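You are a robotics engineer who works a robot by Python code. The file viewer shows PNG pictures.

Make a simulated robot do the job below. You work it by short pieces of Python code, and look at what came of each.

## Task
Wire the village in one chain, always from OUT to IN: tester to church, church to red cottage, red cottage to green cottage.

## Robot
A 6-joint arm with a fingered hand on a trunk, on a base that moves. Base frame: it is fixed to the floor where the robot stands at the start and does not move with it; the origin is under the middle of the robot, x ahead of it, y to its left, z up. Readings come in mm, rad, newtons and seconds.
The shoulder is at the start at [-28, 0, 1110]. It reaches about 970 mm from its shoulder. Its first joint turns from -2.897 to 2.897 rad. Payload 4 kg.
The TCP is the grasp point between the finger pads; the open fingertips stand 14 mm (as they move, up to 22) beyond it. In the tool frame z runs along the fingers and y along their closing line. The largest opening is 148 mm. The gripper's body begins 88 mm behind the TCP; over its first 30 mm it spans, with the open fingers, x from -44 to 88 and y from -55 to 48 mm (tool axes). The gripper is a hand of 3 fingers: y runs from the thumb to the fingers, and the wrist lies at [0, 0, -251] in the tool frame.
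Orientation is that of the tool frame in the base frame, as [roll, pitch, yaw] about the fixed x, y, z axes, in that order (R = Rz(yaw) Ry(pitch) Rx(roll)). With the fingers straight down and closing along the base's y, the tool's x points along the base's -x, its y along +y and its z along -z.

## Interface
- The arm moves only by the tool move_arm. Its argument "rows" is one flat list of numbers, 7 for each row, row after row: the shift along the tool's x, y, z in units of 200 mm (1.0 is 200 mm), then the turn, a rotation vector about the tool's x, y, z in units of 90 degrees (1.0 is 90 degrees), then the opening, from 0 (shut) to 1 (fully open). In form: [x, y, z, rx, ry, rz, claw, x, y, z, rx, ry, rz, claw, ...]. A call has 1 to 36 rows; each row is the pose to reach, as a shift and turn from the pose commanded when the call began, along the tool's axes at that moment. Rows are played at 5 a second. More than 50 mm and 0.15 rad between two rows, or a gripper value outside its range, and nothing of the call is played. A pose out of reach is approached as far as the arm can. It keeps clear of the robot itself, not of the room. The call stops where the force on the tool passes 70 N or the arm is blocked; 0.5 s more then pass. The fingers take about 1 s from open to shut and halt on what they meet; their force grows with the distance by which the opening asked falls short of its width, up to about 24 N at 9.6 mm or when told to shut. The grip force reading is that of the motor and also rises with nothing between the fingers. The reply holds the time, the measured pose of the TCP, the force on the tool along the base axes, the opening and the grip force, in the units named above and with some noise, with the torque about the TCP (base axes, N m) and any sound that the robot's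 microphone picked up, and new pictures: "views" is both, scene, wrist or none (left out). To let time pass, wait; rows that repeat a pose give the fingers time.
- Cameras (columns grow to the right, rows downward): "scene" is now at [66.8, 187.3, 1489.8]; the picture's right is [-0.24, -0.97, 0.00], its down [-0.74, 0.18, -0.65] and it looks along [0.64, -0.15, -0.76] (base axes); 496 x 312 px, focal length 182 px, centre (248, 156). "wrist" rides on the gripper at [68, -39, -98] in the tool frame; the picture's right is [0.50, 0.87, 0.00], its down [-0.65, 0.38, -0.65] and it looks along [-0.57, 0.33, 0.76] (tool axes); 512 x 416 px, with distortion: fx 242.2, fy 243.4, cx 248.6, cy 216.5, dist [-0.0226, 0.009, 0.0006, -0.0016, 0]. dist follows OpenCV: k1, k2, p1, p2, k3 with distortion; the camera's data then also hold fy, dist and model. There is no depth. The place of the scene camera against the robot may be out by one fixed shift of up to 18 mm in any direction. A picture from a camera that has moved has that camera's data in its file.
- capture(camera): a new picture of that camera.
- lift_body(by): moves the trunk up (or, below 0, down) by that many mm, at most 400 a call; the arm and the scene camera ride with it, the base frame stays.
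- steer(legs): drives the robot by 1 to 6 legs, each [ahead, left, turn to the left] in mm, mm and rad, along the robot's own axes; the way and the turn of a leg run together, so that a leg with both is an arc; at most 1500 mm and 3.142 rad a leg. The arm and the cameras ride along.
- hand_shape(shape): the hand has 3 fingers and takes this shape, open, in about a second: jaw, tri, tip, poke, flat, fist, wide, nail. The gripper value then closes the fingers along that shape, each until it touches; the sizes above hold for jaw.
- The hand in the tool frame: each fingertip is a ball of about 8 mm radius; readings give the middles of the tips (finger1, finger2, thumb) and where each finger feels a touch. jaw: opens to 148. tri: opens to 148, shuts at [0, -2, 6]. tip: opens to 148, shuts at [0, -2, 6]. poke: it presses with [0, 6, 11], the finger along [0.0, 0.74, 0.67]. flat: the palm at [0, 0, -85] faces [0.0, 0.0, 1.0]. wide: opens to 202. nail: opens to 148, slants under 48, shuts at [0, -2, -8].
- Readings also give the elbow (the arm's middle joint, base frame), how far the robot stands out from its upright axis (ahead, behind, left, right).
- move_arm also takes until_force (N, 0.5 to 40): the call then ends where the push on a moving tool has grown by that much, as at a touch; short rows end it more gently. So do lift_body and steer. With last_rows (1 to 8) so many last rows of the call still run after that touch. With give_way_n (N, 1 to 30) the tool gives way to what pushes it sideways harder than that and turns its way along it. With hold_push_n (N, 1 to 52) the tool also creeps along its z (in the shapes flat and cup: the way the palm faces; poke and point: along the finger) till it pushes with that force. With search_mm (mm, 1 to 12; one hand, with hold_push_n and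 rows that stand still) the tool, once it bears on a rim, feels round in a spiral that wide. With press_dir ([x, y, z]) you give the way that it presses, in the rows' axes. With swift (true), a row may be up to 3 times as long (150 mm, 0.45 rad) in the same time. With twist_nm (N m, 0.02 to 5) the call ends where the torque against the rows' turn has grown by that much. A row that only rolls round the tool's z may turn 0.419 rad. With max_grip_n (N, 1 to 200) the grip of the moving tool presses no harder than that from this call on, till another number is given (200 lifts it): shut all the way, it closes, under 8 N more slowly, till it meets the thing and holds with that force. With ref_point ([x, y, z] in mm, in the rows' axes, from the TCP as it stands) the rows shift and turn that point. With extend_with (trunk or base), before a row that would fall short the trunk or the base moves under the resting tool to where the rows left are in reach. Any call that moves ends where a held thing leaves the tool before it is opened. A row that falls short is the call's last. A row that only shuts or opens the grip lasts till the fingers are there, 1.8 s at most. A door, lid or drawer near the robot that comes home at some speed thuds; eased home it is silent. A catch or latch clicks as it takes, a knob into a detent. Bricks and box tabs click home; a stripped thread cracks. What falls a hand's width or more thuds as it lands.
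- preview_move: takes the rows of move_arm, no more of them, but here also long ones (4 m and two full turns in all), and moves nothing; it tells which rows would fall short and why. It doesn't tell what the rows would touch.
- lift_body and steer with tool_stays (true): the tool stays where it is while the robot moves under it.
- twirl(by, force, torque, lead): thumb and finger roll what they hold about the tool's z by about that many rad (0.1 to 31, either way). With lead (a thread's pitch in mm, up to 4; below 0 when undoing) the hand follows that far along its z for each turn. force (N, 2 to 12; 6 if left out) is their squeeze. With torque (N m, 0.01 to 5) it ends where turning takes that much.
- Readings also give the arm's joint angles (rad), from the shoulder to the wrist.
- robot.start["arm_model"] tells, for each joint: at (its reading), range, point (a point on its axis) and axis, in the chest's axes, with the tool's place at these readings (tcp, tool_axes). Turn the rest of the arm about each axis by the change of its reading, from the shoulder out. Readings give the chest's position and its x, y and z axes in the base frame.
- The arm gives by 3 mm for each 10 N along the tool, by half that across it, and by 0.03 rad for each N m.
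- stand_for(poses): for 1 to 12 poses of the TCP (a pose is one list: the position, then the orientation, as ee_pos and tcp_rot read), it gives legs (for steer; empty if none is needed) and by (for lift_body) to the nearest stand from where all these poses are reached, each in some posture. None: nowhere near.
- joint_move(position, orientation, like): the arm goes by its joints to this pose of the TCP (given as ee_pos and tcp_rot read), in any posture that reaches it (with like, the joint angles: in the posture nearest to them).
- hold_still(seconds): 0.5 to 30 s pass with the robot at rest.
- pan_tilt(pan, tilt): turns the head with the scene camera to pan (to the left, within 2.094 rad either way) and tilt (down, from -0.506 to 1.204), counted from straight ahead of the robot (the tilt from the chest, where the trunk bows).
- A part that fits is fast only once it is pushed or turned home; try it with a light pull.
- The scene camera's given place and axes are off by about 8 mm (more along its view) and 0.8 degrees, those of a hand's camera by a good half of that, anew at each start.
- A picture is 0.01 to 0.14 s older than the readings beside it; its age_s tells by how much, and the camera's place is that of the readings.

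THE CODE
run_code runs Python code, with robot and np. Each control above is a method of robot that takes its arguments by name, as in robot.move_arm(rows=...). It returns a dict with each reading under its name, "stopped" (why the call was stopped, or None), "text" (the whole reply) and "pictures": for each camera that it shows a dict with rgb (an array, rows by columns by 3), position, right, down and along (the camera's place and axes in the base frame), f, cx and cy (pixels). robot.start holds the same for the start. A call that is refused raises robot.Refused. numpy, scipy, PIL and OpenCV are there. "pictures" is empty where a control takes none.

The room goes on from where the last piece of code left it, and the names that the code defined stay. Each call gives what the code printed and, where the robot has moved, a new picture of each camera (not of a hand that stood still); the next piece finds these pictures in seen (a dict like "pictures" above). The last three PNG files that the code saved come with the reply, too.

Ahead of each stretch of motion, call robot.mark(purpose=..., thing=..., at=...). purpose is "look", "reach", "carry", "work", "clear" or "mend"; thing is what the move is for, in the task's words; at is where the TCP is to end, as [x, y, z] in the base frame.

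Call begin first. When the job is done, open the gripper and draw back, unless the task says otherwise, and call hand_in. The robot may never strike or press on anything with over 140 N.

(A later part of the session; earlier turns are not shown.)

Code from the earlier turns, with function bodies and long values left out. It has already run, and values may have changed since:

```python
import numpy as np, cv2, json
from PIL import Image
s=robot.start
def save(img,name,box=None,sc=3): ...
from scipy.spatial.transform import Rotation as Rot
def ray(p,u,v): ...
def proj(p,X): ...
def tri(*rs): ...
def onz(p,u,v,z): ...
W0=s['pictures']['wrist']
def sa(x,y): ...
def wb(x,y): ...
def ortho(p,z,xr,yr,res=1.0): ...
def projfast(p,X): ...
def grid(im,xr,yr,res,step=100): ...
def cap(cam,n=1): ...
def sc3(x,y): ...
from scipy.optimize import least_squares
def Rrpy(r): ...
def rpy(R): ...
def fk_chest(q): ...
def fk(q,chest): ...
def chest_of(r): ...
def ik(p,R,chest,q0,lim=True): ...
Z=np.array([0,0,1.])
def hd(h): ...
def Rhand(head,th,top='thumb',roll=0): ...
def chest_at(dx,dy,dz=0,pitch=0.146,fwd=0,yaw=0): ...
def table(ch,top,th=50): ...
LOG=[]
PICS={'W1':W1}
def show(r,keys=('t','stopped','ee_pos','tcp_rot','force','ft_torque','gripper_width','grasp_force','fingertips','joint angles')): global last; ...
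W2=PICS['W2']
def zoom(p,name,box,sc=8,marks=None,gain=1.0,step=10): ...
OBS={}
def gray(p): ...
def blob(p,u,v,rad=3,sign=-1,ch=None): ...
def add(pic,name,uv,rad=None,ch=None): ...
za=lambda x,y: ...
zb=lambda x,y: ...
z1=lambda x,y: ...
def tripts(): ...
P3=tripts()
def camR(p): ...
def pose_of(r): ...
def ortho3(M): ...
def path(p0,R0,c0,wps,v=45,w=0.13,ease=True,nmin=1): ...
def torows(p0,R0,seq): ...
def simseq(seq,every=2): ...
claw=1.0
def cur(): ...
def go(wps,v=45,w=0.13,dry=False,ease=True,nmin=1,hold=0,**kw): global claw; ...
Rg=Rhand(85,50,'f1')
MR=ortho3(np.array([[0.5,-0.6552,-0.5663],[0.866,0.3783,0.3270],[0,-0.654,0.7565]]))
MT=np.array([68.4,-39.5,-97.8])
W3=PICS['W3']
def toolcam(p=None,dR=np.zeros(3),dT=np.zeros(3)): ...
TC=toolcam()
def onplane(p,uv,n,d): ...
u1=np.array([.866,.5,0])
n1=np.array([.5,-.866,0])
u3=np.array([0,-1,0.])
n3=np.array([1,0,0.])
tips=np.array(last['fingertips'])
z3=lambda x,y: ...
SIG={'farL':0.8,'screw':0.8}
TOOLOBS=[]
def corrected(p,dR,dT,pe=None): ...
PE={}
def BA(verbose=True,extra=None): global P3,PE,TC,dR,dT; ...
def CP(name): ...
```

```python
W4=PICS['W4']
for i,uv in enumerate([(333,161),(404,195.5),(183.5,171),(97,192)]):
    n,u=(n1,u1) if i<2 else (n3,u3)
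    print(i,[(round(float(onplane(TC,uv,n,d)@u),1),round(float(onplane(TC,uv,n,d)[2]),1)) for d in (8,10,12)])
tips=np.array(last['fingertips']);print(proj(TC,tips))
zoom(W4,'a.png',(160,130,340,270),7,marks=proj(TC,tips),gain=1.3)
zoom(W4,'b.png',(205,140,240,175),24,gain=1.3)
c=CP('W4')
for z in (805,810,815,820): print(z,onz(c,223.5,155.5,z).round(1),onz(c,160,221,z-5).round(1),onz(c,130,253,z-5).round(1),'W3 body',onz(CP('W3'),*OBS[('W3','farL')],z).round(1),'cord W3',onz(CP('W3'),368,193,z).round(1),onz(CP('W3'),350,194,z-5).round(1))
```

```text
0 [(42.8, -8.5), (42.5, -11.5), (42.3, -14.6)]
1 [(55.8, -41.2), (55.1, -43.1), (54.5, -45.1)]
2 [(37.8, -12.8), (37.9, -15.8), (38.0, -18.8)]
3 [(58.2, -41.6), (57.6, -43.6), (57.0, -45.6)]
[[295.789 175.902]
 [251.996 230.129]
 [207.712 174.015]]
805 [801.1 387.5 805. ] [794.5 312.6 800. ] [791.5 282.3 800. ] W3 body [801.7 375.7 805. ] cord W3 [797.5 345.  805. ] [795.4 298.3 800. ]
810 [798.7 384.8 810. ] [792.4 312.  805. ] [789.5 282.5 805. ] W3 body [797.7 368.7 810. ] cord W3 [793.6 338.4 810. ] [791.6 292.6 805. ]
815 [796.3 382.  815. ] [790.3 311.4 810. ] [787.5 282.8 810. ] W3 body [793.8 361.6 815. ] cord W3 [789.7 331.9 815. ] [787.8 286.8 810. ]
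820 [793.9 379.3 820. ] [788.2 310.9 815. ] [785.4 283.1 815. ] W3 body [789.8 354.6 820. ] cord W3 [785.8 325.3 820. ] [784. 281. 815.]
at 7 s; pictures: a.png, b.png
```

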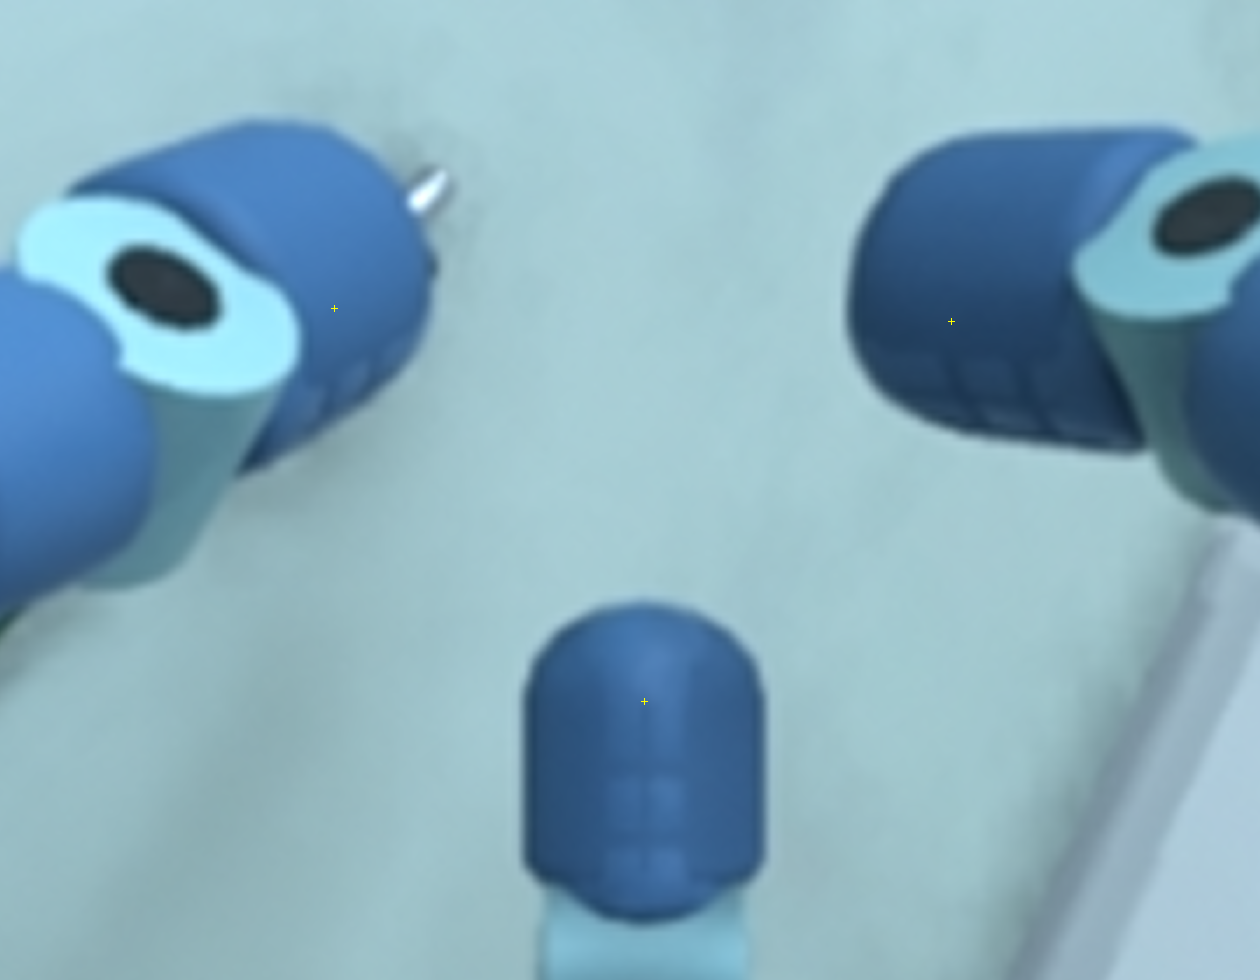

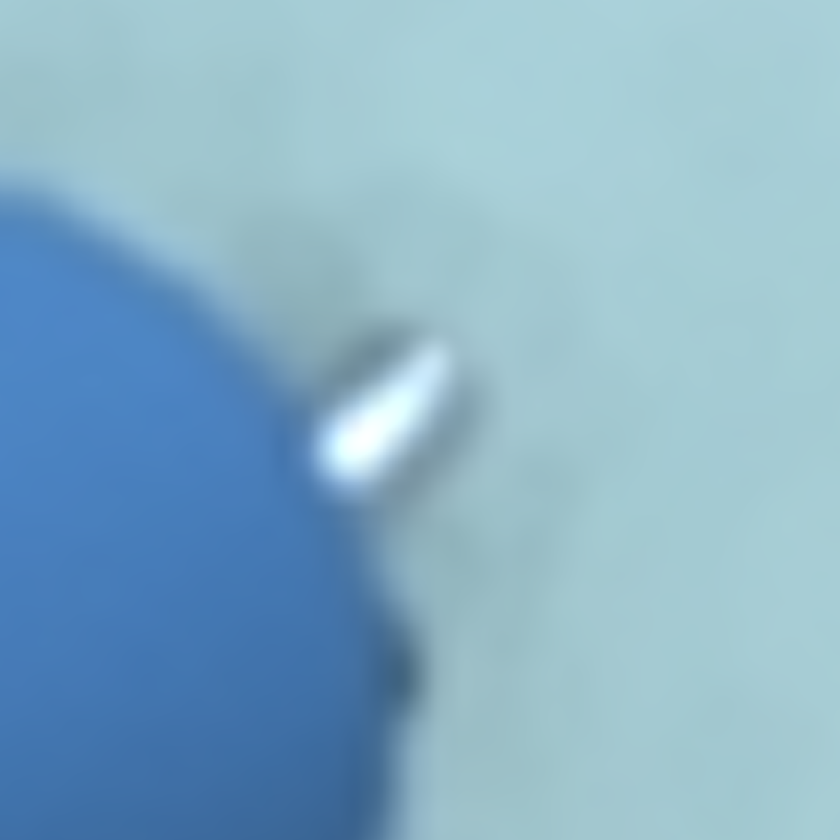

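```python
UT={'f1':u1,'thumb':u3}
def pinch_tool(r=17.5,top='f1'): return -0.5*r*UT[top]+np.array([0,0,6.])
def tcp_for(pinch,R,r=17.5,top='f1'): return np.array(pinch,float)-R@pinch_tool(r,top)
def r2claw(r): return (2*r-16)/148
def view_from(p,R,X): return proj(TC,(np.atleast_2d(X)-p)@R)
tipL=np.array([796,381.5,816.]);a=hd(85)
pl=np.array([tipL-a*d for d in (0,9,23,37,46)])
for back,up in ((20,22),(28,24),(35,25)):
    p=tcp_for(tipL-a*(31+back)+Z*(2+up),Rg,26);print(back,up,p.round(1),view_from(p,Rg,pl).round().tolist())
p=tcp_for(tipL-a*(31+22)+Z*(2+22),Rg,26)
go([(p,Rg,0.24)],v=25)
PICS['W5']=cap('wrist',6);zoom(PICS['W5'],'a.png',(170,110,330,250),8,gain=1.3,marks=proj(CP('W5'),pl));
```

```text
20 22 [791.9 334.4 853.8] [[253.0, 148.0], [246.0, 156.0], [234.0, 170.0], [222.0, 185.0], [213.0, 195.0]]
28 24 [791.2 326.5 855.8] [[257.0, 141.0], [251.0, 149.0], [239.0, 162.0], [227.0, 176.0], [219.0, 186.0]]
35 25 [790.6 319.5 856.8] [[262.0, 135.0], [255.0, 143.0], [244.0, 156.0], [232.0, 169.0], [225.0, 178.0]]
t: 8.0
ee_pos: [790.7, 331.9, 853.6]
tcp_rot: [2.605, -0.722, 2.21]
force: [-0.3, 0.6, -0.2]
ft_torque: [0.02, 0.03, 0.01]
gripper_width: 34.1
grasp_force: 0.1
shape: jaw
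fingertips: [[22.3, 13.4, 5.7], [-22.7, 13.2, 5.9], [-0.3, -26.0, 6.2]]
joint angles: [-0.283, 1.014, 0.0, 1.175, 1.164, 0.841, -0.997]
elbow: [508.5, 55.0, 1227.8]
joints allow a turn about the tool's z of: [4.014, -1.92]
trunk travel left (down, up): [-261.0, 56.0]
robot x, y, heading: [194.7, -39.5, -0.0]
stands out: [656.0, 287.0, 402.0, 260.0]
chest position: [134.8, -39.9, 1113.9]
chest axes: [[0.9893, 0.0023, -0.146], [-0.0024, 1.0, 0.0], [0.146, 0.0004, 0.9893]]
head pan, tilt: [-0.237, 0.859]
at 8 s; pictures: scene, wrist, a.png
```

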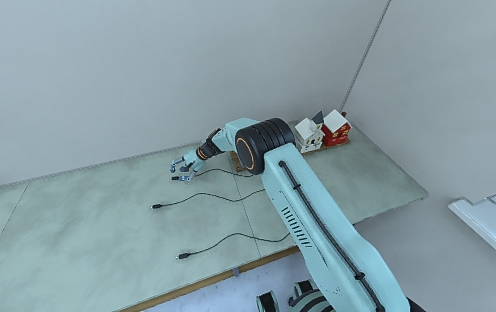

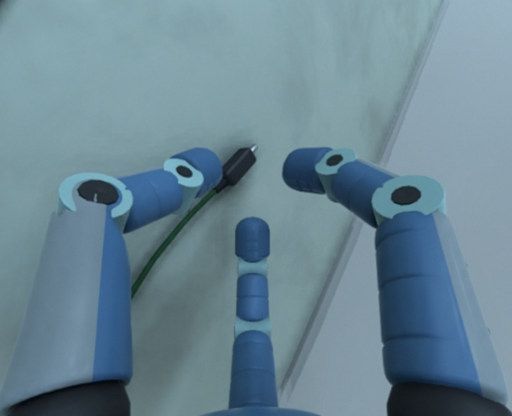

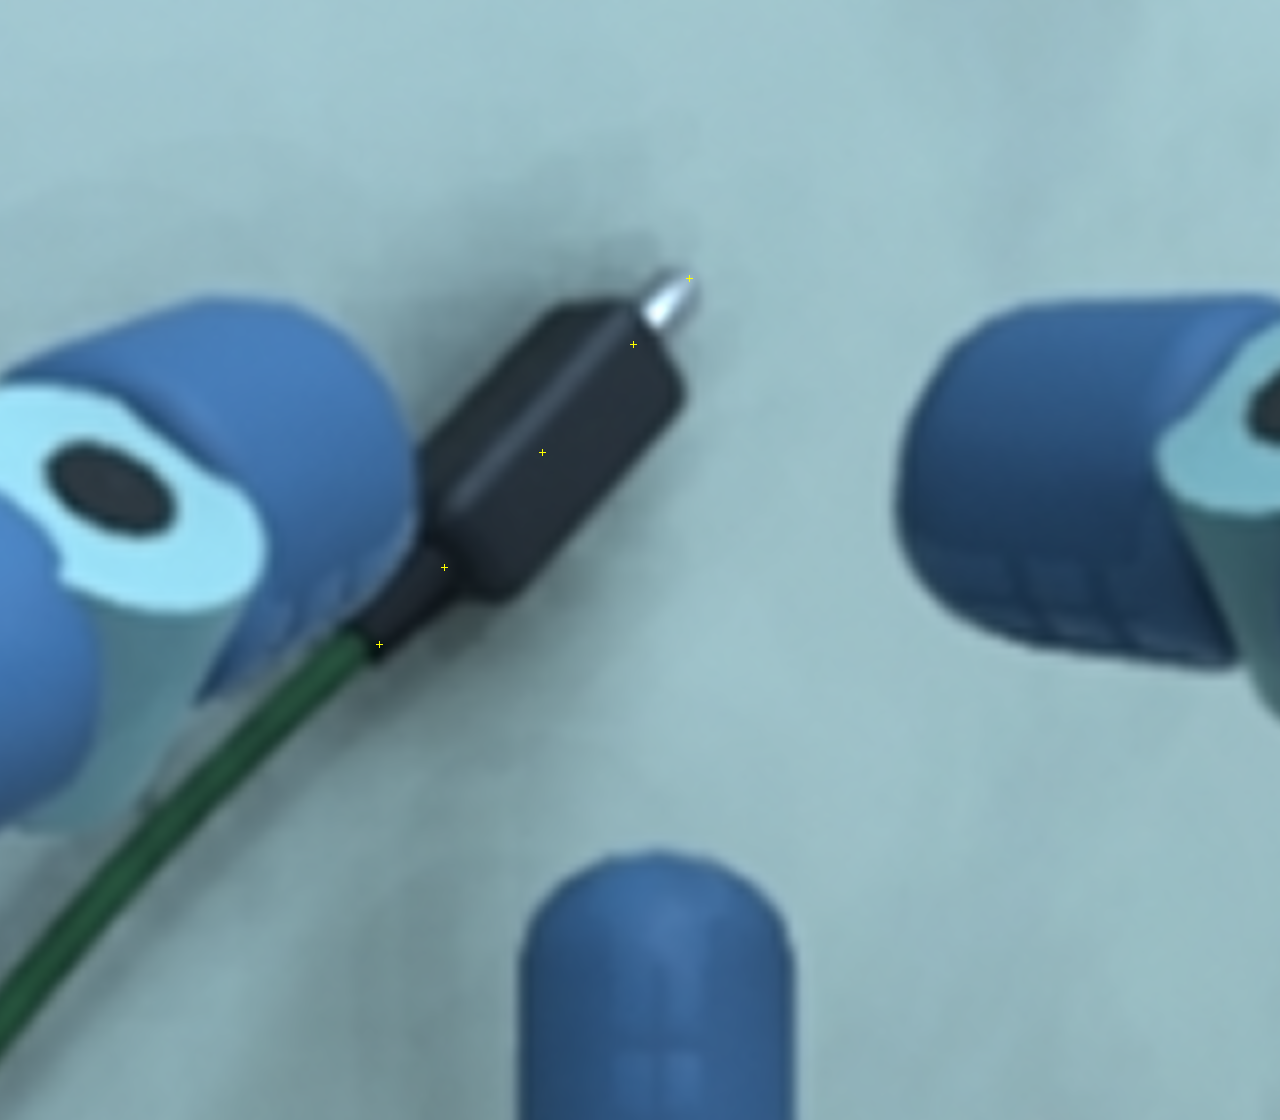

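```python
W5=PICS['W5']
PD=dict(L=28.,W=14.,H=14.,rc=2.,Lb=9.,rb=2.5,Ls=10.,rs0=4.,rs1=2.8)
def plug_pts(D):
    # plug frame: origin at the body's front face centre, x toward the tip, z up
    an=np.linspace(0,2*np.pi,24,endpoint=False)+np.pi/24
    ring=np.stack([np.sign(np.cos(an))*(D['W']/2-D['rc'])+D['rc']*np.cos(an),np.sign(np.sin(an))*(D['H']/2-D['rc'])+D['rc']*np.sin(an)],1)
    cir=np.stack([np.cos(an),np.sin(an)],1)
    mk=lambda x,r:np.c_[np.full(len(r),x),r]
    return dict(body=np.vstack([mk(0,ring),mk(-D['L'],ring)]),barrel=np.vstack([mk(0,cir*D['rb']),mk(D['Lb']-1,cir*D['rb']),mk(D['Lb'],cir*(D['rb']-.8))]),tail=np.vstack([mk(-D['L'],cir*D['rs0']),mk(-D['L']-D['Ls'],cir*D['rs1'])]))
def overlay(cam,name,box,sc,p,R,D=None,gain=1.6,extra=None,img=None):
    im=zoom(img if img is not None else cam,None,box,sc,gain=gain,marks=extra)
    for k,P in plug_pts(D or PD).items():
        uv=(projfast(cam,p+P@R.T)-np.array(box[:2]))*sc
        h=cv2.convexHull((uv*16).astype(np.int32));cv2.polylines(im,[h],True,(255,255,0) if k!='barrel' else (255,0,0),1,cv2.LINE_AA,4)
    if name: Image.fromarray(im).save(name)
    return im
def sdist(poly,pts):
    # signed distance of pts to a convex polygon (positive outside)
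    a=poly;b=np.roll(poly,-1,0);e=b-a;l=np.maximum((e**2).sum(1),1e-9)
    d=pts[:,None]-a[None];t=np.clip((d*e).sum(2)/l,0,1);dist=np.linalg.norm(d-t[...,None]*e,axis=2).min(1)
    cr=e[:,0]*d[...,1]-e[:,1]*d[...,0];ins=(cr>=0).all(1)|(cr<=0).all(1)
    return np.where(ins,-dist,dist)
from scipy.spatial import ConvexHull
def hull(uv): return uv[ConvexHull(uv).vertices]
def Rplug(head,pitch=0,roll=0): return Rot.from_euler('ZYX',[head,-pitch,roll],degrees=True).as_matrix()
def darkedge(p,box,thr=None,blue=True):
    from skimage import measure
try:
    import skimage;print('skimage')
except Exception as e: print(e)
x=W5['rgbf'];print(x[165,240],x[160,236],x[150,262],x[175,252],x[150,235],x[170,212],x[183,225],x[195,208])
overlay(CP('W5'),'a.png',(205,135,270,205),16,tipL-a*9,Rplug(85),gain=1.8);
zoom(W5,'b.png',(205,135,270,205),16,gain=3);
```

```text
No module named 'skimage'
[30.    38.167 45.167] [31.167 41.833 50.   ] [114.333 142.167 148.167] [104.667 130.167 135.667] [ 78.833  98.    104.167] [ 45.667  82.    122.   ] [18.667 24.167 29.   ] [27.333 57.167 45.333]
at 8 s; pictures: a.png, b.png
```

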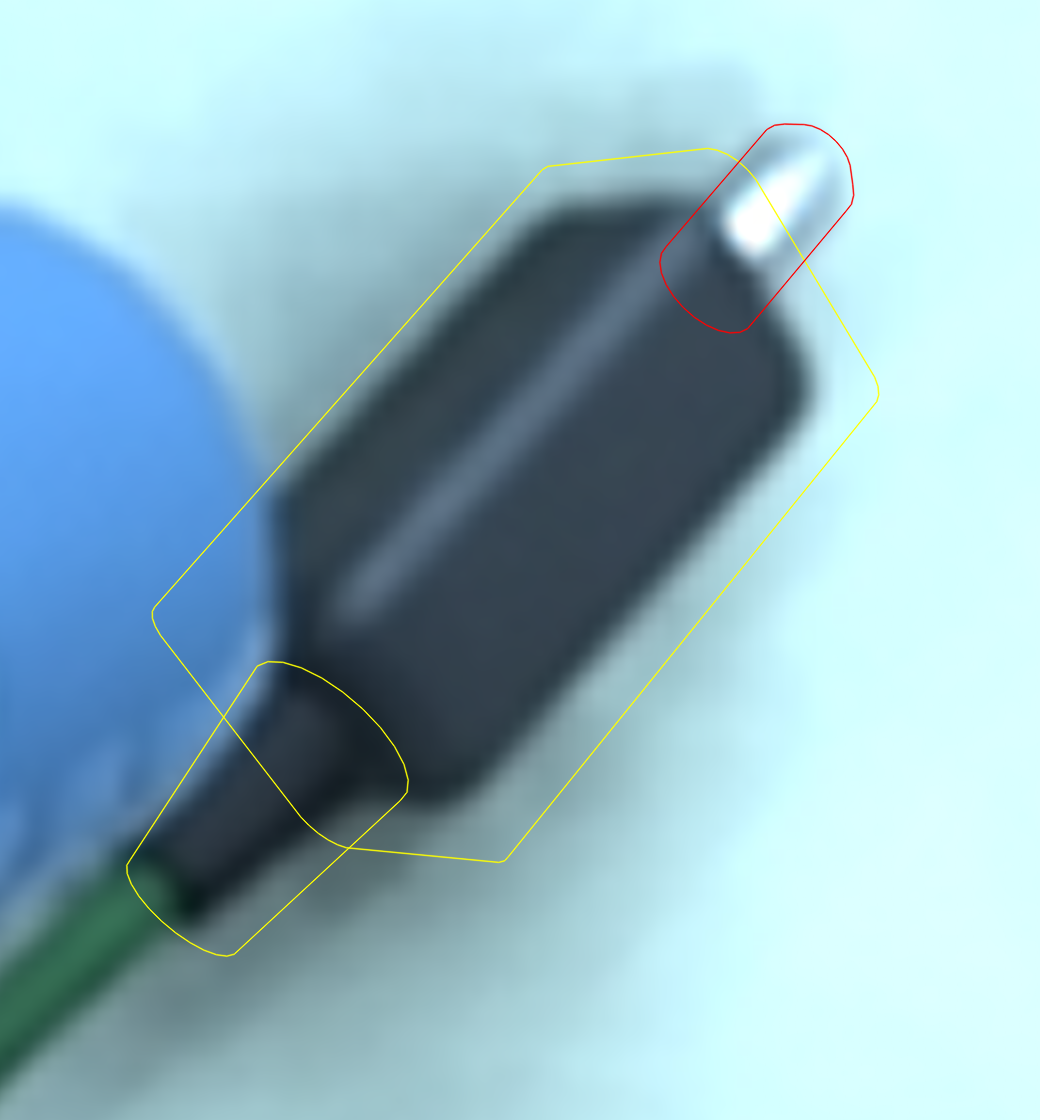

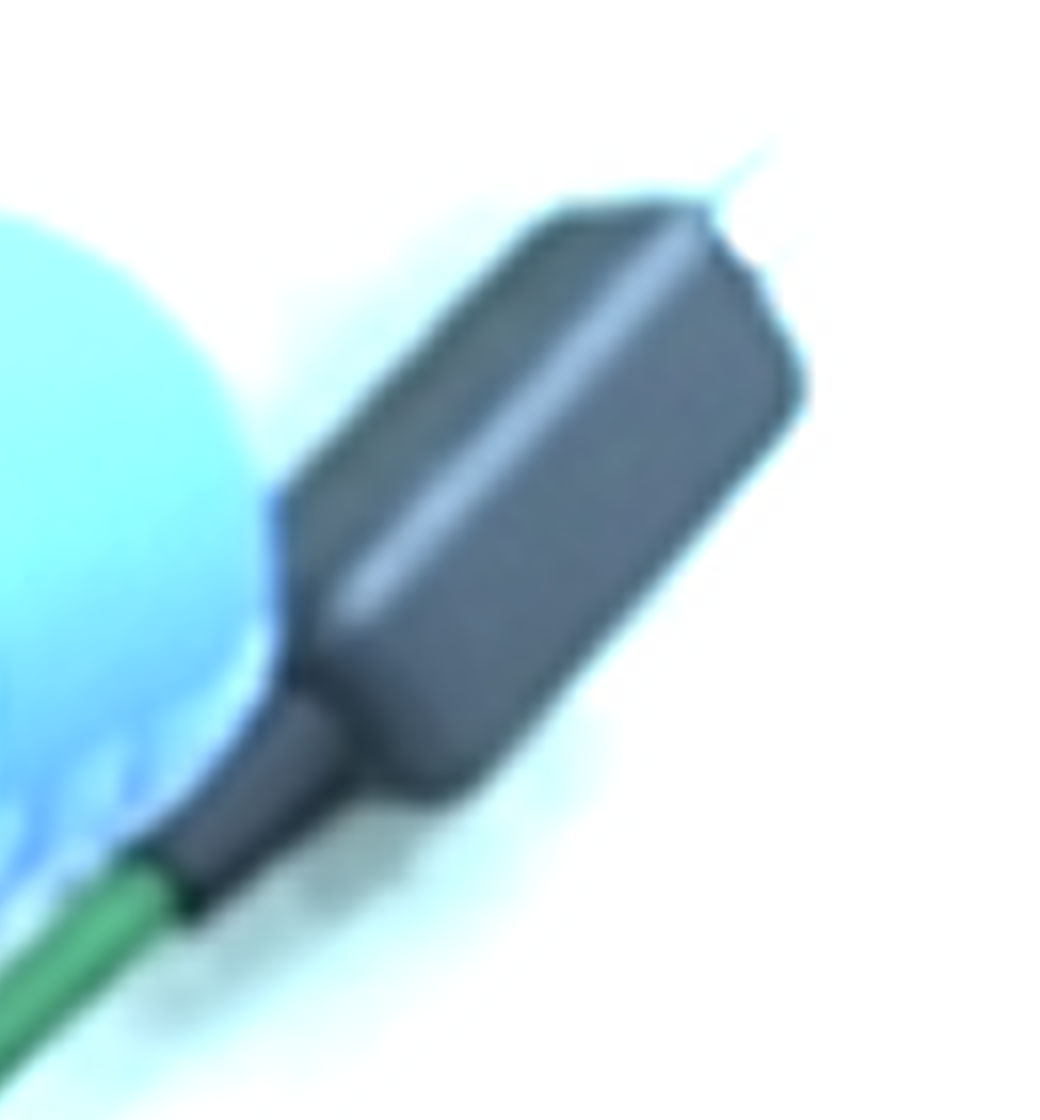

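```python
_g=np.random.RandomState(0)
_k=np.arange(120)+.5;_ph=np.arccos(1-2*_k/120);_th=np.pi*(1+5**.5)*_k
SPH=np.stack([np.cos(_th)*np.sin(_ph),np.sin(_th)*np.sin(_ph),np.cos(_ph)],1)
SPH=np.vstack([SPH,np.eye(3)+1e-6,-np.eye(3)-1e-6])
def plug_pts(D):
    an=np.linspace(0,2*np.pi,24,endpoint=False)+np.pi/24;cir=np.stack([np.cos(an),np.sin(an)],1)
    mk=lambda x,r:np.c_[np.full(len(r),x),r]
    h=np.array([D['L'],D['W'],D['H']])/2-D['rc']
    cs=np.array([[i,j,k] for i in(-1,1) for j in(-1,1) for k in(-1,1)])
    body=np.vstack([c*h+D['rc']*SPH[(SPH*c>-0.25).all(1)] for c in cs])-np.array([D['L']/2,0,0])
    return dict(body=body,barrel=np.vstack([mk(0,cir*D['rb']),mk(D['Lb']-1,cir*D['rb']),mk(D['Lb'],cir*(D['rb']-.6))]),tail=np.vstack([mk(-D['L'],cir*D['rs0']),mk(-D['L']-D['Ls'],cir*D['rs1'])]))
def samp(g,uv): return cv2.remap(g.astype(np.float32),uv[...,0].astype(np.float32),uv[...,1].astype(np.float32),cv2.INTER_CUBIC)
def edges(cam,img,p,R,D,parts=('body','tail'),rng=3,minc=18):
    a=img['rgbf'];g=a.mean(2);blue=(a[...,2]-a[...,0])/(a[...,2]+a[...,0]+20)
    P=plug_pts(D);H={k:hull(projfast(cam,p+P[k]@R.T)) for k in P};out=[]
    for k in parts:
        h=H[k];e=np.roll(h,-1,0)-h;l=np.linalg.norm(e,axis=1);cum=np.r_[0,np.cumsum(l)];ts=np.arange(0,cum[-1],1.0)
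        i=np.searchsorted(cum,ts,'right')-1;q=h[i]+e[i]*((ts-cum[i])/l[i])[:,None];n=np.stack([e[i,1],-e[i,0]],1)/l[i,None]
        n*=np.sign(((q-h.mean(0))*n).sum(1))[:,None]
        ok=np.ones(len(q),bool)
        for o in P:
            if o!=k: ok&=sdist(H[o],q)>1.2
        if k=='tail':
            ax=projfast(cam,np.array([p,p-R[:,0]*10]));ax=ax[1]-ax[0];ax/=np.linalg.norm(ax);ok&=(n@ax<0.5)
        ss=np.arange(-rng-1.5,rng+1.51,0.25);uv=q[:,None]+ss[None,:,None]*n[:,None]
        G=samp(g,uv);B=samp(blue,uv);dG=G[:,6:]-G[:,:-6];sc=ss[3:-3]
        for j in np.where(ok)[0]:
            m=int(np.argmax(dG[j]))
            if dG[j,m]<minc or m<2 or m>len(sc)-3: continue
            if B[j,max(0,m-4):m+14].max()>0.27 or G[j,max(0,m-3)]>75: continue
            w=np.clip(dG[j,max(0,m-4):m+5]-0.6*dG[j,m],0,None);out.append((k,q[j]+n[j]*(w@sc[max(0,m-4):m+5])/w.sum()))
    return out
def eres(cam,E,p,R,D):
    P=plug_pts(D);r=[]
    for k in ('body','tail','barrel'):
        pts=np.array([uv for kk,uv in E if kk==k])
        if len(pts): r.append(sdist(hull(projfast(cam,p+P[k]@R.T)),pts))
    return np.concatenate(r) if r else np.zeros(0)
PD=dict(L=26.,W=12.,H=11.,rc=2.,Lb=9.,rb=2.3,Ls=10.,rs0=3.5,rs1=2.3)
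# items: plug -> [x,y,heading], pictures
zc=816.
def guess(pic,uvf,uvb):
    f=onz(CP(pic),*uvf,zc);b=onz(CP(pic),*uvb,zc);return [f[0],f[1],np.degrees(np.arctan2(*(f-b)[1::-1]))]
items={'farL':(guess('W5',(205+695/16,135+280/16),(205+160/16,135+880/16)),['W5','W3']),'nearR':(guess('W2',(310+325/16,45+315/16),(310+620/16,45+565/16)),['W2','W1']),'farR':(guess('W2',zb(470,110),zb(595,185)),['W2','W1'])}
x=np.r_[zc,26,12,11,2,np.concatenate([v[0] for v in items.values()])]
man=[('barrel','W5',(205+X/16,135+Y/16)) for X,Y in [(745,165),(775,140),(810,138),(842,165),(842,205),(805,250)]]+[('barrel','W4',(205+X/24,140+Y/24)) for X,Y in [(335,365),(380,328),(435,325),(478,370),(485,420),(420,495)]]
x=np.r_[x,9,2.3]
def unp(x):
    D=dict(PD,L=x[1],W=x[2],H=x[3],rc=x[4],Lb=x[-2],rb=x[-1]);return D,{k:(np.array([x[5+3*i],x[6+3*i],x[0]]),Rplug(x[7+3*i])) for i,k in enumerate(items)}
for it in range(4):
    D,PO=unp(x);EE={(k,pic):edges(CP(pic),PICS[pic],*PO[k],D,parts=('body',),rng=3 if it<2 else 1.5) for k in items for pic in items[k][1]}
    for k,pic,uv in man: EE.setdefault(('farL',pic),[]).append((k,np.array(uv)))
    cams={pic:CP(pic) for _,pic in EE}
    def f(x):
        D,PO=unp(x);return np.concatenate([eres(cams[pic],E,*PO[k],D)*(1 if pic in('W5','W4') else .4) for (k,pic),E in EE.items()]+[[(x[4]-2)*.3]])
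    o=least_squares(f,x,loss='soft_l1',f_scale=.3,diff_step=None,x_scale=1.0);x=o.x;print(x.round(2),round(o.cost,2),{k:len(v) for k,v in EE.items()})
D,PO=unp(x);PD=D
overlay(CP('W5'),'a.png',(205,135,270,205),16,*PO['farL'],extra=[uv for _,uv in EE[('farL','W5')]]);
overlay(CP('W2'),'b.png',(310,45,370,95),16,*PO['nearR']);overlay(CP('W4'),'c.png',(205,140,240,175),24,*PO['farL'],gain=1.3);
```

```text
[ 811.65   29.49   12.73   12.5     3.1   797.47  375.24   83.19  450.97 -192.48  -90.56  732.99 -159.05  -96.68    8.86    2.39] 1.29 {('farL', 'W5'): 83, ('farL', 'W3'): 21, ('nearR', 'W2'): 40, ('nearR', 'W1'): 31, ('farR', 'W2'): 24, ('farR', 'W1'): 20, ('farL', 'W4'): 6}
[ 811.73   29.45   12.74   12.46    3.11  797.42  375.19   83.21  450.97 -192.5   -90.54  732.82 -159.53  -96.85    8.86    2.39] 1.31 {('farL', 'W5'): 84, ('farL', 'W3'): 23, ('nearR', 'W2'): 43, ('nearR', 'W1'): 33, ('farR', 'W2'): 26, ('farR', 'W1'): 22, ('farL', 'W4'): 6}
[ 811.71   29.45   12.75   12.45    3.1   797.43  375.2    83.2   450.98 -192.48  -90.53  732.85 -159.31  -96.77    8.85    2.39] 1.33 {('farL', 'W5'): 84, ('farL', 'W3'): 23, ('nearR', 'W2'): 43, ('nearR', 'W1'): 33, ('farR', 'W2'): 26, ('farR', 'W1'): 22, ('farL', 'W4'): 6}
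[ 811.73   29.46   12.74   12.47    3.11  797.43  375.19   83.19  450.97 -192.48  -90.53  732.82 -159.53  -96.8     8.86    2.39] 1.33 {('farL', 'W5'): 84, ('farL', 'W3'): 23, ('nearR', 'W2'): 43, ('nearR', 'W1'): 33, ('farR', 'W2'): 26, ('farR', 'W1'): 22, ('farL', 'W4'): 6}
at 8 s; pictures: a.png, b.png, c.png
```

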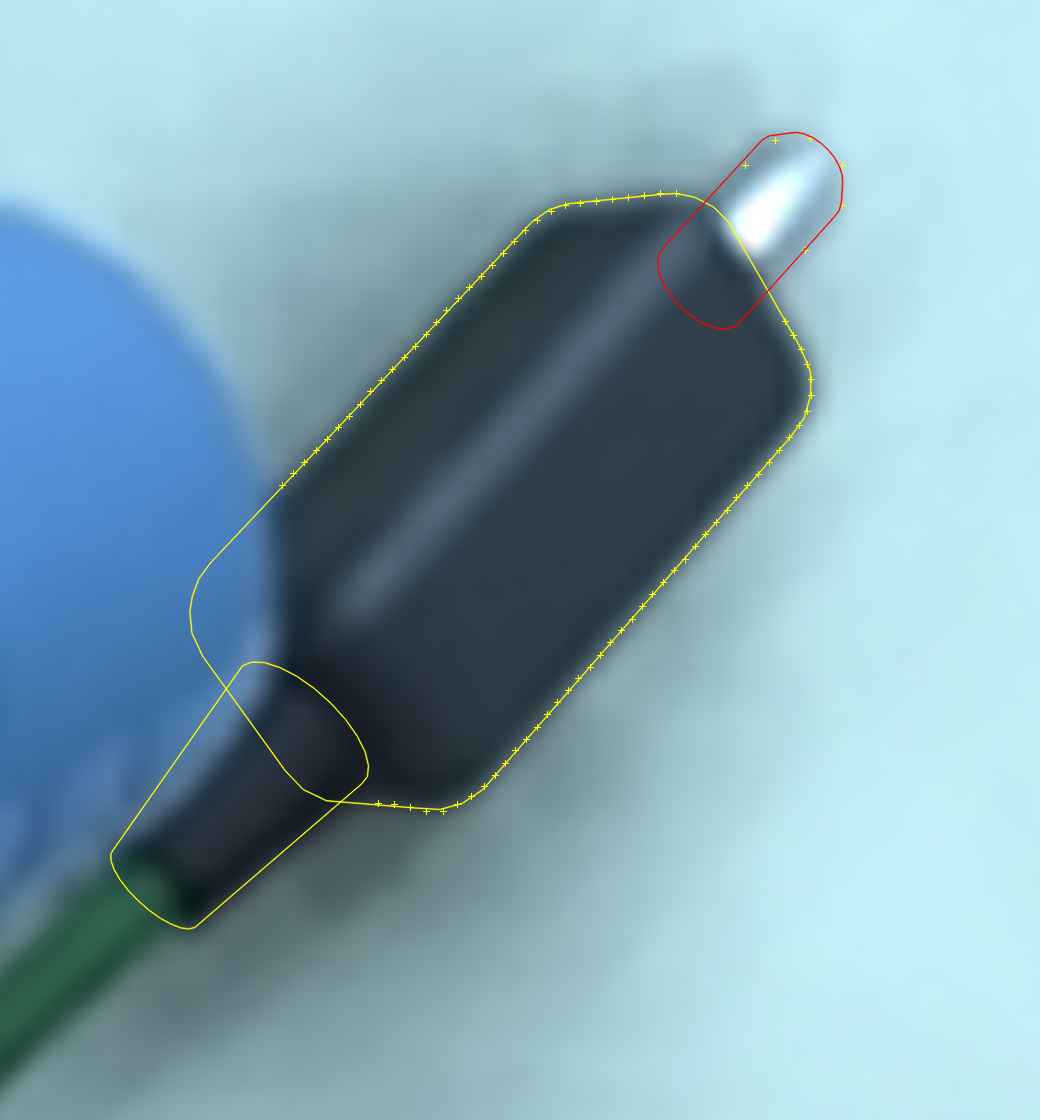

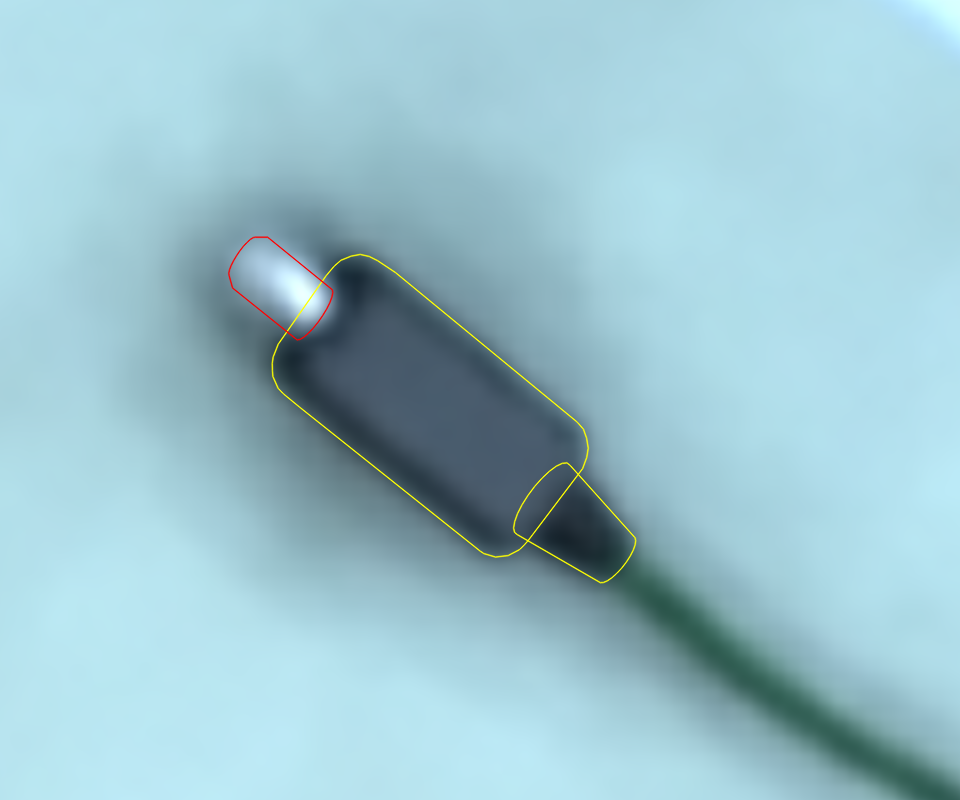

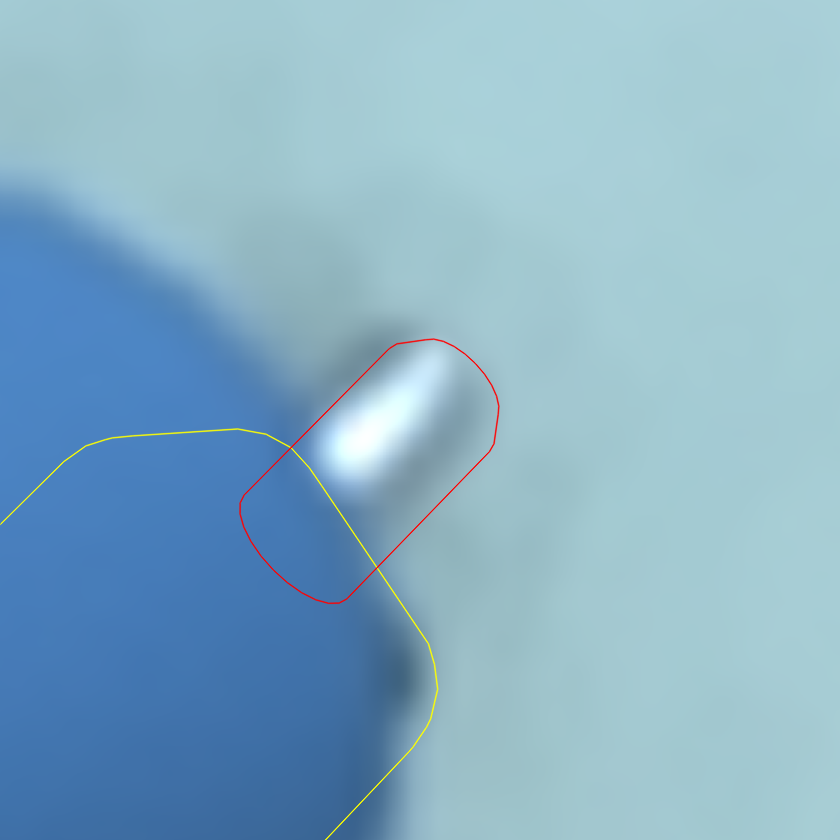

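```python
pf,Rp=PO['farL'];a=Rp[:,0];hdg=83.2;Rg=Rhand(hdg,50,'f1');ZT=805.4
def descend(pf,hdg,zt,back=22,r=22,top='f1',th=50,above=5,below=5,f=2.5,step=1.0,v=5):
    global claw
    a=hd(hdg);R=Rhand(hdg,th,top);pin=np.array([pf[0],pf[1],zt+8])-a*back
    t=tcp_for(pin,R,r,top);p0,R0=cur()
    seq=path(p0,R0,claw,[(t+Z*above,R,r2claw(r))],v=v,w=0.05,ease=False)
    seq+=[(t+Z*h,R,r2claw(r)) for h in np.arange(above-step,-below-.01,-step)]
    rr=robot.move_arm(rows=torows(p0,R0,seq),until_force=f);claw=r2claw(r);show(rr)
    p,R1=cur();print('tips world',(p+np.array(rr['fingertips'])@R1.T).round(1).tolist(),'aim',pin.round(1))
descend(pf,hdg,ZT)
PICS['W6']=cap('wrist',6);overlay(CP('W6'),'a.png',(190,130,330,250),9,pf,Rp,gain=1.4);
```

```text
t: 11.6
ee_pos: [795.5, 355.7, 820.9]
tcp_rot: [2.597, -0.729, 2.19]
force: [-0.7, 0.3, 1.2]
ft_torque: [-0.01, 0.04, -0.01]
gripper_width: 26.7
grasp_force: 0.1
shape: jaw
fingertips: [[19.7, 10.5, 5.5], [-19.2, 10.9, 6.1], [0.5, -22.2, 6.2]]
touch: [-, -, [-5.3, -24.2, 14.9]]
joint angles: [-0.314, 1.103, 0.0, 1.094, 1.203, 0.803, -0.993]
elbow: [512.4, 68.4, 1194.6]
joints allow a turn about the tool's z of: [4.014, -1.92]
trunk travel left (down, up): [-261.0, 56.0]
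robot x, y, heading: [194.7, -39.5, -0.0]
stands out: [658.0, 287.0, 424.0, 260.0]
chest position: [134.8, -40.0, 1113.8]
chest axes: [[0.9893, 0.0023, -0.146], [-0.0024, 1.0, 0.0], [0.146, 0.0003, 0.9893]]
head pan, tilt: [-0.237, 0.859]
tips world [[796.9, 374.1, 834.6], [814.1, 351.1, 808.4], [775.9, 356.0, 808.7]] aim [794.8 353.3 813.4]
at 12 s; pictures: scene, wrist, a.png
```

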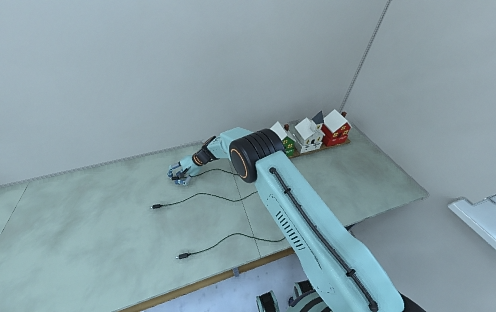

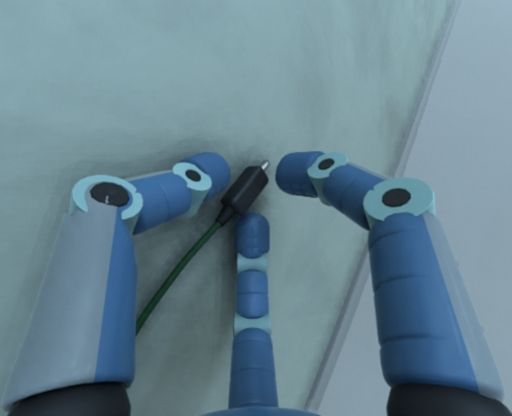

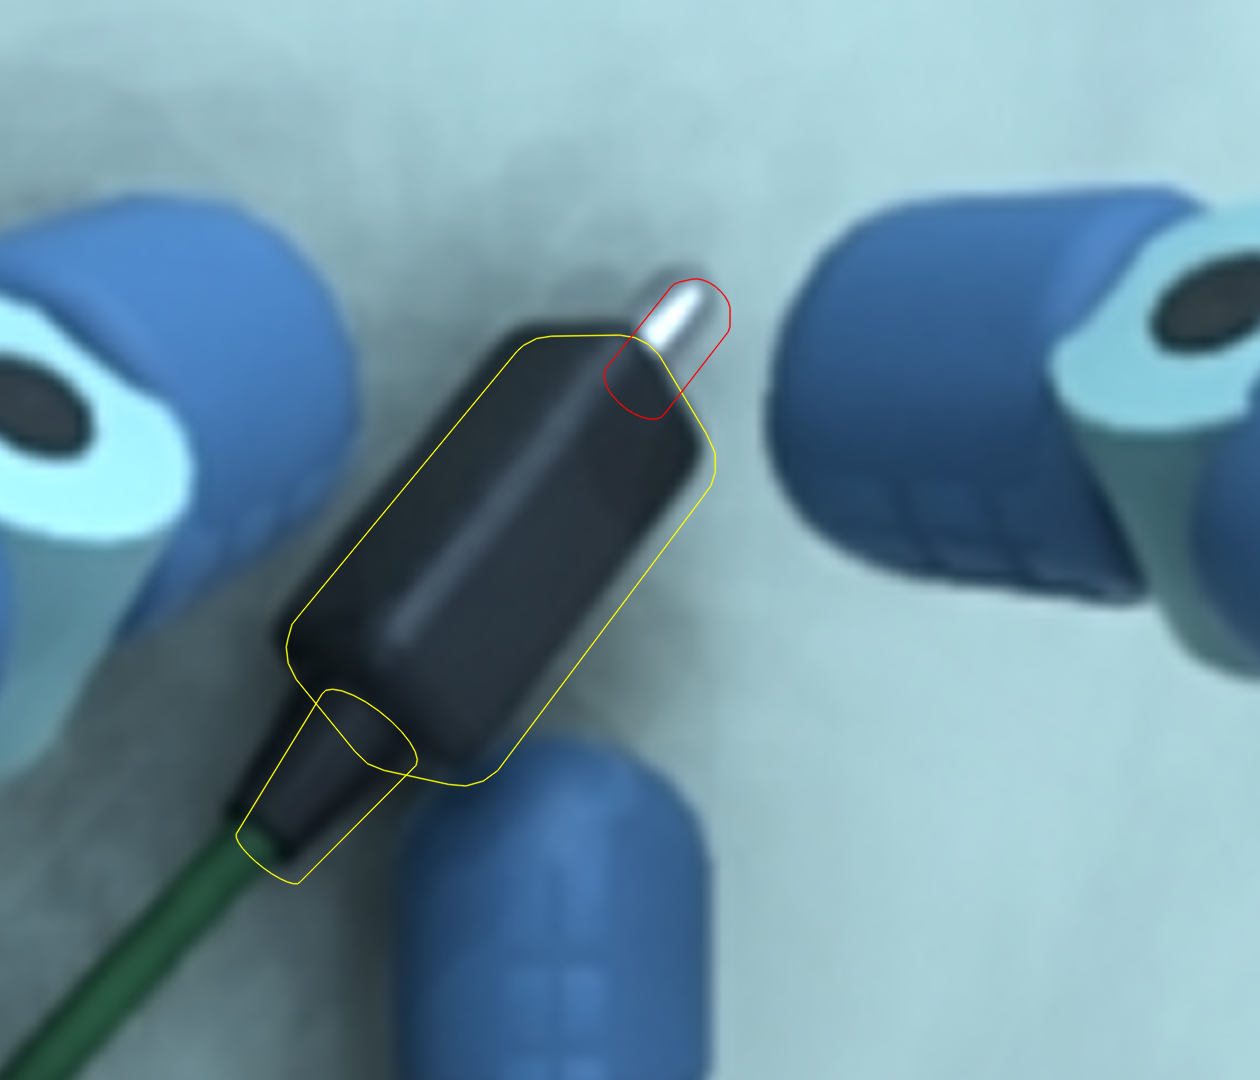

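```python
p,R1=cur();print('touch world',p+R1@np.array([-5.3,-24.2,14.9]), last.get('touch'))
items={'farL':([797.4,375.2,83.2],['W5','W6'])}
x=np.r_[808,30,13,13,3.1,799,377,83.2,9,2.45]
man+=[('barrel','W6',(190+X/9,130+Y/9)) for X,Y in [(638,300),(665,268),(690,265),(718,290),(715,325),(685,360)]]
for it in range(4):
    D,PO=unp(x);EE={(k,pic):edges(CP(pic),PICS[pic],*PO[k],D,parts=('body',),rng=3 if it<2 else 1.5,minc=12) for k in items for pic in items[k][1]}
    for k,pic,uv in man: EE.setdefault(('farL',pic),[]).append((k,np.array(uv)))
    cams={pic:CP(pic) for _,pic in EE}
    def f(x):
        D,PO=unp(x);return np.concatenate([eres(cams[pic],E,*PO[k],D) for (k,pic),E in EE.items()]+[[(x[4]-2)*.3]])
    o=least_squares(f,x,loss='soft_l1',f_scale=.3);x=o.x;print(x.round(2),round(o.cost,2),{k:len(v) for k,v in EE.items()})
D,PO=unp(x)
overlay(CP('W6'),'a.png',(200,145,290,235),12,*PO['farL'],D=D,extra=[uv for _,uv in EE[('farL','W6')]]);
print(robot.hold_still.__doc__)
```

```text
touch world [777.45  358.662 798.513] [None, None, [-5.3, -24.2, 14.9]]
[802.45  31.59  13.39  13.73   3.18 802.76 381.12  83.29   9.49   2.67] 4.03 {('farL', 'W5'): 84, ('farL', 'W6'): 110, ('farL', 'W4'): 6}
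[802.45  31.58  13.39  13.76   3.2  802.76 381.12  83.28   9.49   2.67] 4.03 {('farL', 'W5'): 84, ('farL', 'W6'): 110, ('farL', 'W4'): 6}
[802.48  31.53  13.35  13.72   3.13 802.73 381.08  83.3    9.5    2.67] 4.01 {('farL', 'W5'): 84, ('farL', 'W6'): 110, ('farL', 'W4'): 6}
[802.5   31.51  13.34  13.7    3.12 802.71 381.05  83.3    9.5    2.67] 4.0 {('farL', 'W5'): 84, ('farL', 'W6'): 110, ('farL', 'W4'): 6}
None
at 12 s; pictures: a.png
```

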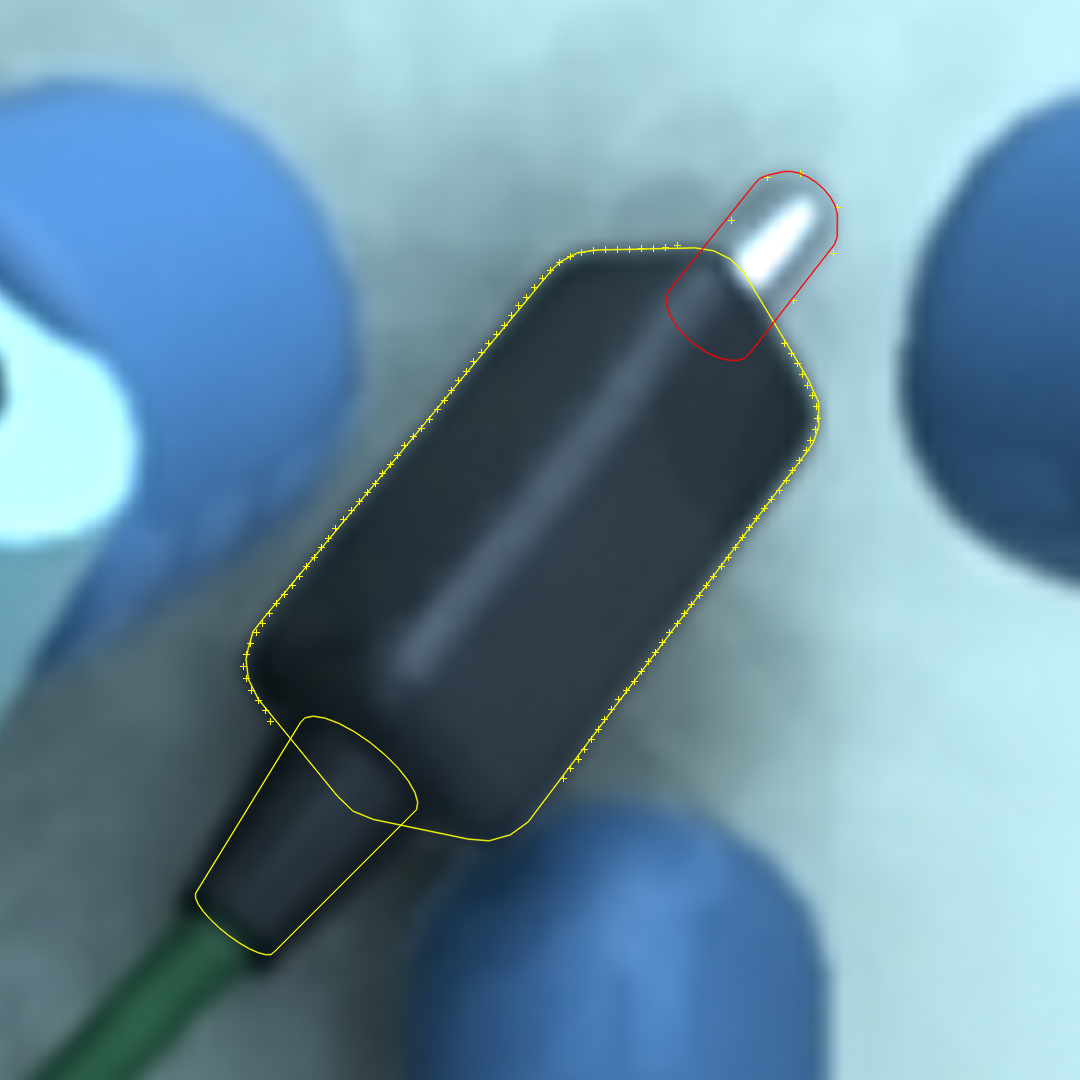

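```python
for r_,w in ((s,W0),(LOG[0],W2)):
    c,C=chest_of(r_);print(C.T@(w['position']-c),C.T@(np.array(r_['ee_pos'])-c),Rot.from_matrix(C.T@ortho3(camR(w))).as_rotvec().round(4).tolist())
ms=[]
for r_,w in zip([s]+LOG[:5],[W0]+[PICS[k] for k in ('W2','W3','W4','W5','W6')]):
    p_,R_=pose_of(r_);Rt=ortho3(camR(w))@MR.T;ms.append(np.r_[Rt.T@(w['position']-p_),1000*Rot.from_matrix(Rt.T@R_).as_rotvec()]);print(ms[-1].round(2))
print(np.mean(ms,0),np.std(ms,0))
```

```text
[ 297.089 -290.3    159.586] [ 379.655 -251.      73.416] [1.2225, 2.1884, 0.9216]
[ 295.894 -290.46   159.884] [ 377.708 -250.324   72.932] [1.2216, 2.1881, 0.9208]
[ 69.14 -39.29 -97.28  -0.51  -2.29   0.92]
[ 68.23 -40.2  -97.95  -1.41  -2.16   1.27]
[ 69.29 -39.19 -98.87  -1.09   0.18  -0.52]
[ 67.72 -41.55 -97.78  -0.21  -0.38   0.07]
[ 68.27 -39.47 -99.89   0.05   0.13   0.13]
[ 68.19 -39.72 -99.57  -0.93   0.25   1.07]
[ 68.474 -39.904 -98.554  -0.682  -0.712   0.49 ] [0.558 0.807 0.958 0.507 1.09  0.641]
at 12 s; pictures: none, as the robot has not moved
```

```python
for i in range(4):
    r=robot.capture(camera='wrist');p_=r['pictures']['wrist'];print(p_['position'],np.array(p_['along']).round(4).tolist(),p_['age_s'],r['text'],r.get('taken'))
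print(PICS['W6']['position'],seen['wrist']['position'])
```

```text
[721.3 312.4 914.5] [0.6073, 0.3052, -0.7336] 0.031 taken 
[721.3 312.4 914.5] [0.6073, 0.3052, -0.7336] 0.031 taken 
[721.3 312.4 914.5] [0.6073, 0.3052, -0.7336] 0.031 taken 
[721.3 312.4 914.5] [0.6073, 0.3052, -0.7336] 0.031 taken 
[721.3 312.4 914.5] [721.3 312.4 914.5]
at 12 s; pictures: none, as the robot has not moved
```

```python
for r_,w in zip([s]+LOG[:5],[W0]+[PICS[k] for k in ('W2','W3','W4','W5','W6')]):
    p_,R_=pose_of(r_);Rt=ortho3(camR(w))@MR.T;pc=w['position']-Rt@MT;pk,Rk,_=fk(r_['joint angles'],chest_of(r_))
    print('ee-fk',(p_-pk).round(1),'cam-fk',(pc-pk).round(1),'rot ee',(1000*Rot.from_matrix(R_@ortho3(Rk).T).as_rotvec()).round(1),'cam',(1000*Rot.from_matrix(Rt@ortho3(Rk).T).as_rotvec()).round(1))
```

```text
ee-fk [ 0.5  0.  -0.1] cam-fk [-0.3  0.2 -0.6] rot ee [ 1.7  0.5 -1.4] cam [ 1.2  2.8 -0.4]
ee-fk [-1.5  0.7 -0.3] cam-fk [-1.4  0.  -0.1] rot ee [ 1.7  0.  -1.5] cam [ 0.3  2.2 -0.3]
ee-fk [-0.7 -0.7 -0.3] cam-fk [-1.3 -0.4  1. ] rot ee [ 1.  -0.7 -0.6] cam [-0.1 -0.3 -0.8]
ee-fk [ 1.4  0.8 -0.1] cam-fk [-0.2 -0.1 -1.3] rot ee [ 1.1 -1.  -1.2] cam [ 1.4 -0.8 -0.8]
ee-fk [-0.2  0.2 -0.9] cam-fk [-0.3 -1.4  0.4] rot ee [-0.7  1.1 -1.1] cam [-0.8  1.  -1.1]
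ee-fk [-0.7  0.3 -1.7] cam-fk [-1.  -1.2 -0.8] rot ee [-1.4  0.2 -1.9] cam [-2.1 -0.2 -0.7]
at 12 s; pictures: none, as the robot has not moved
```

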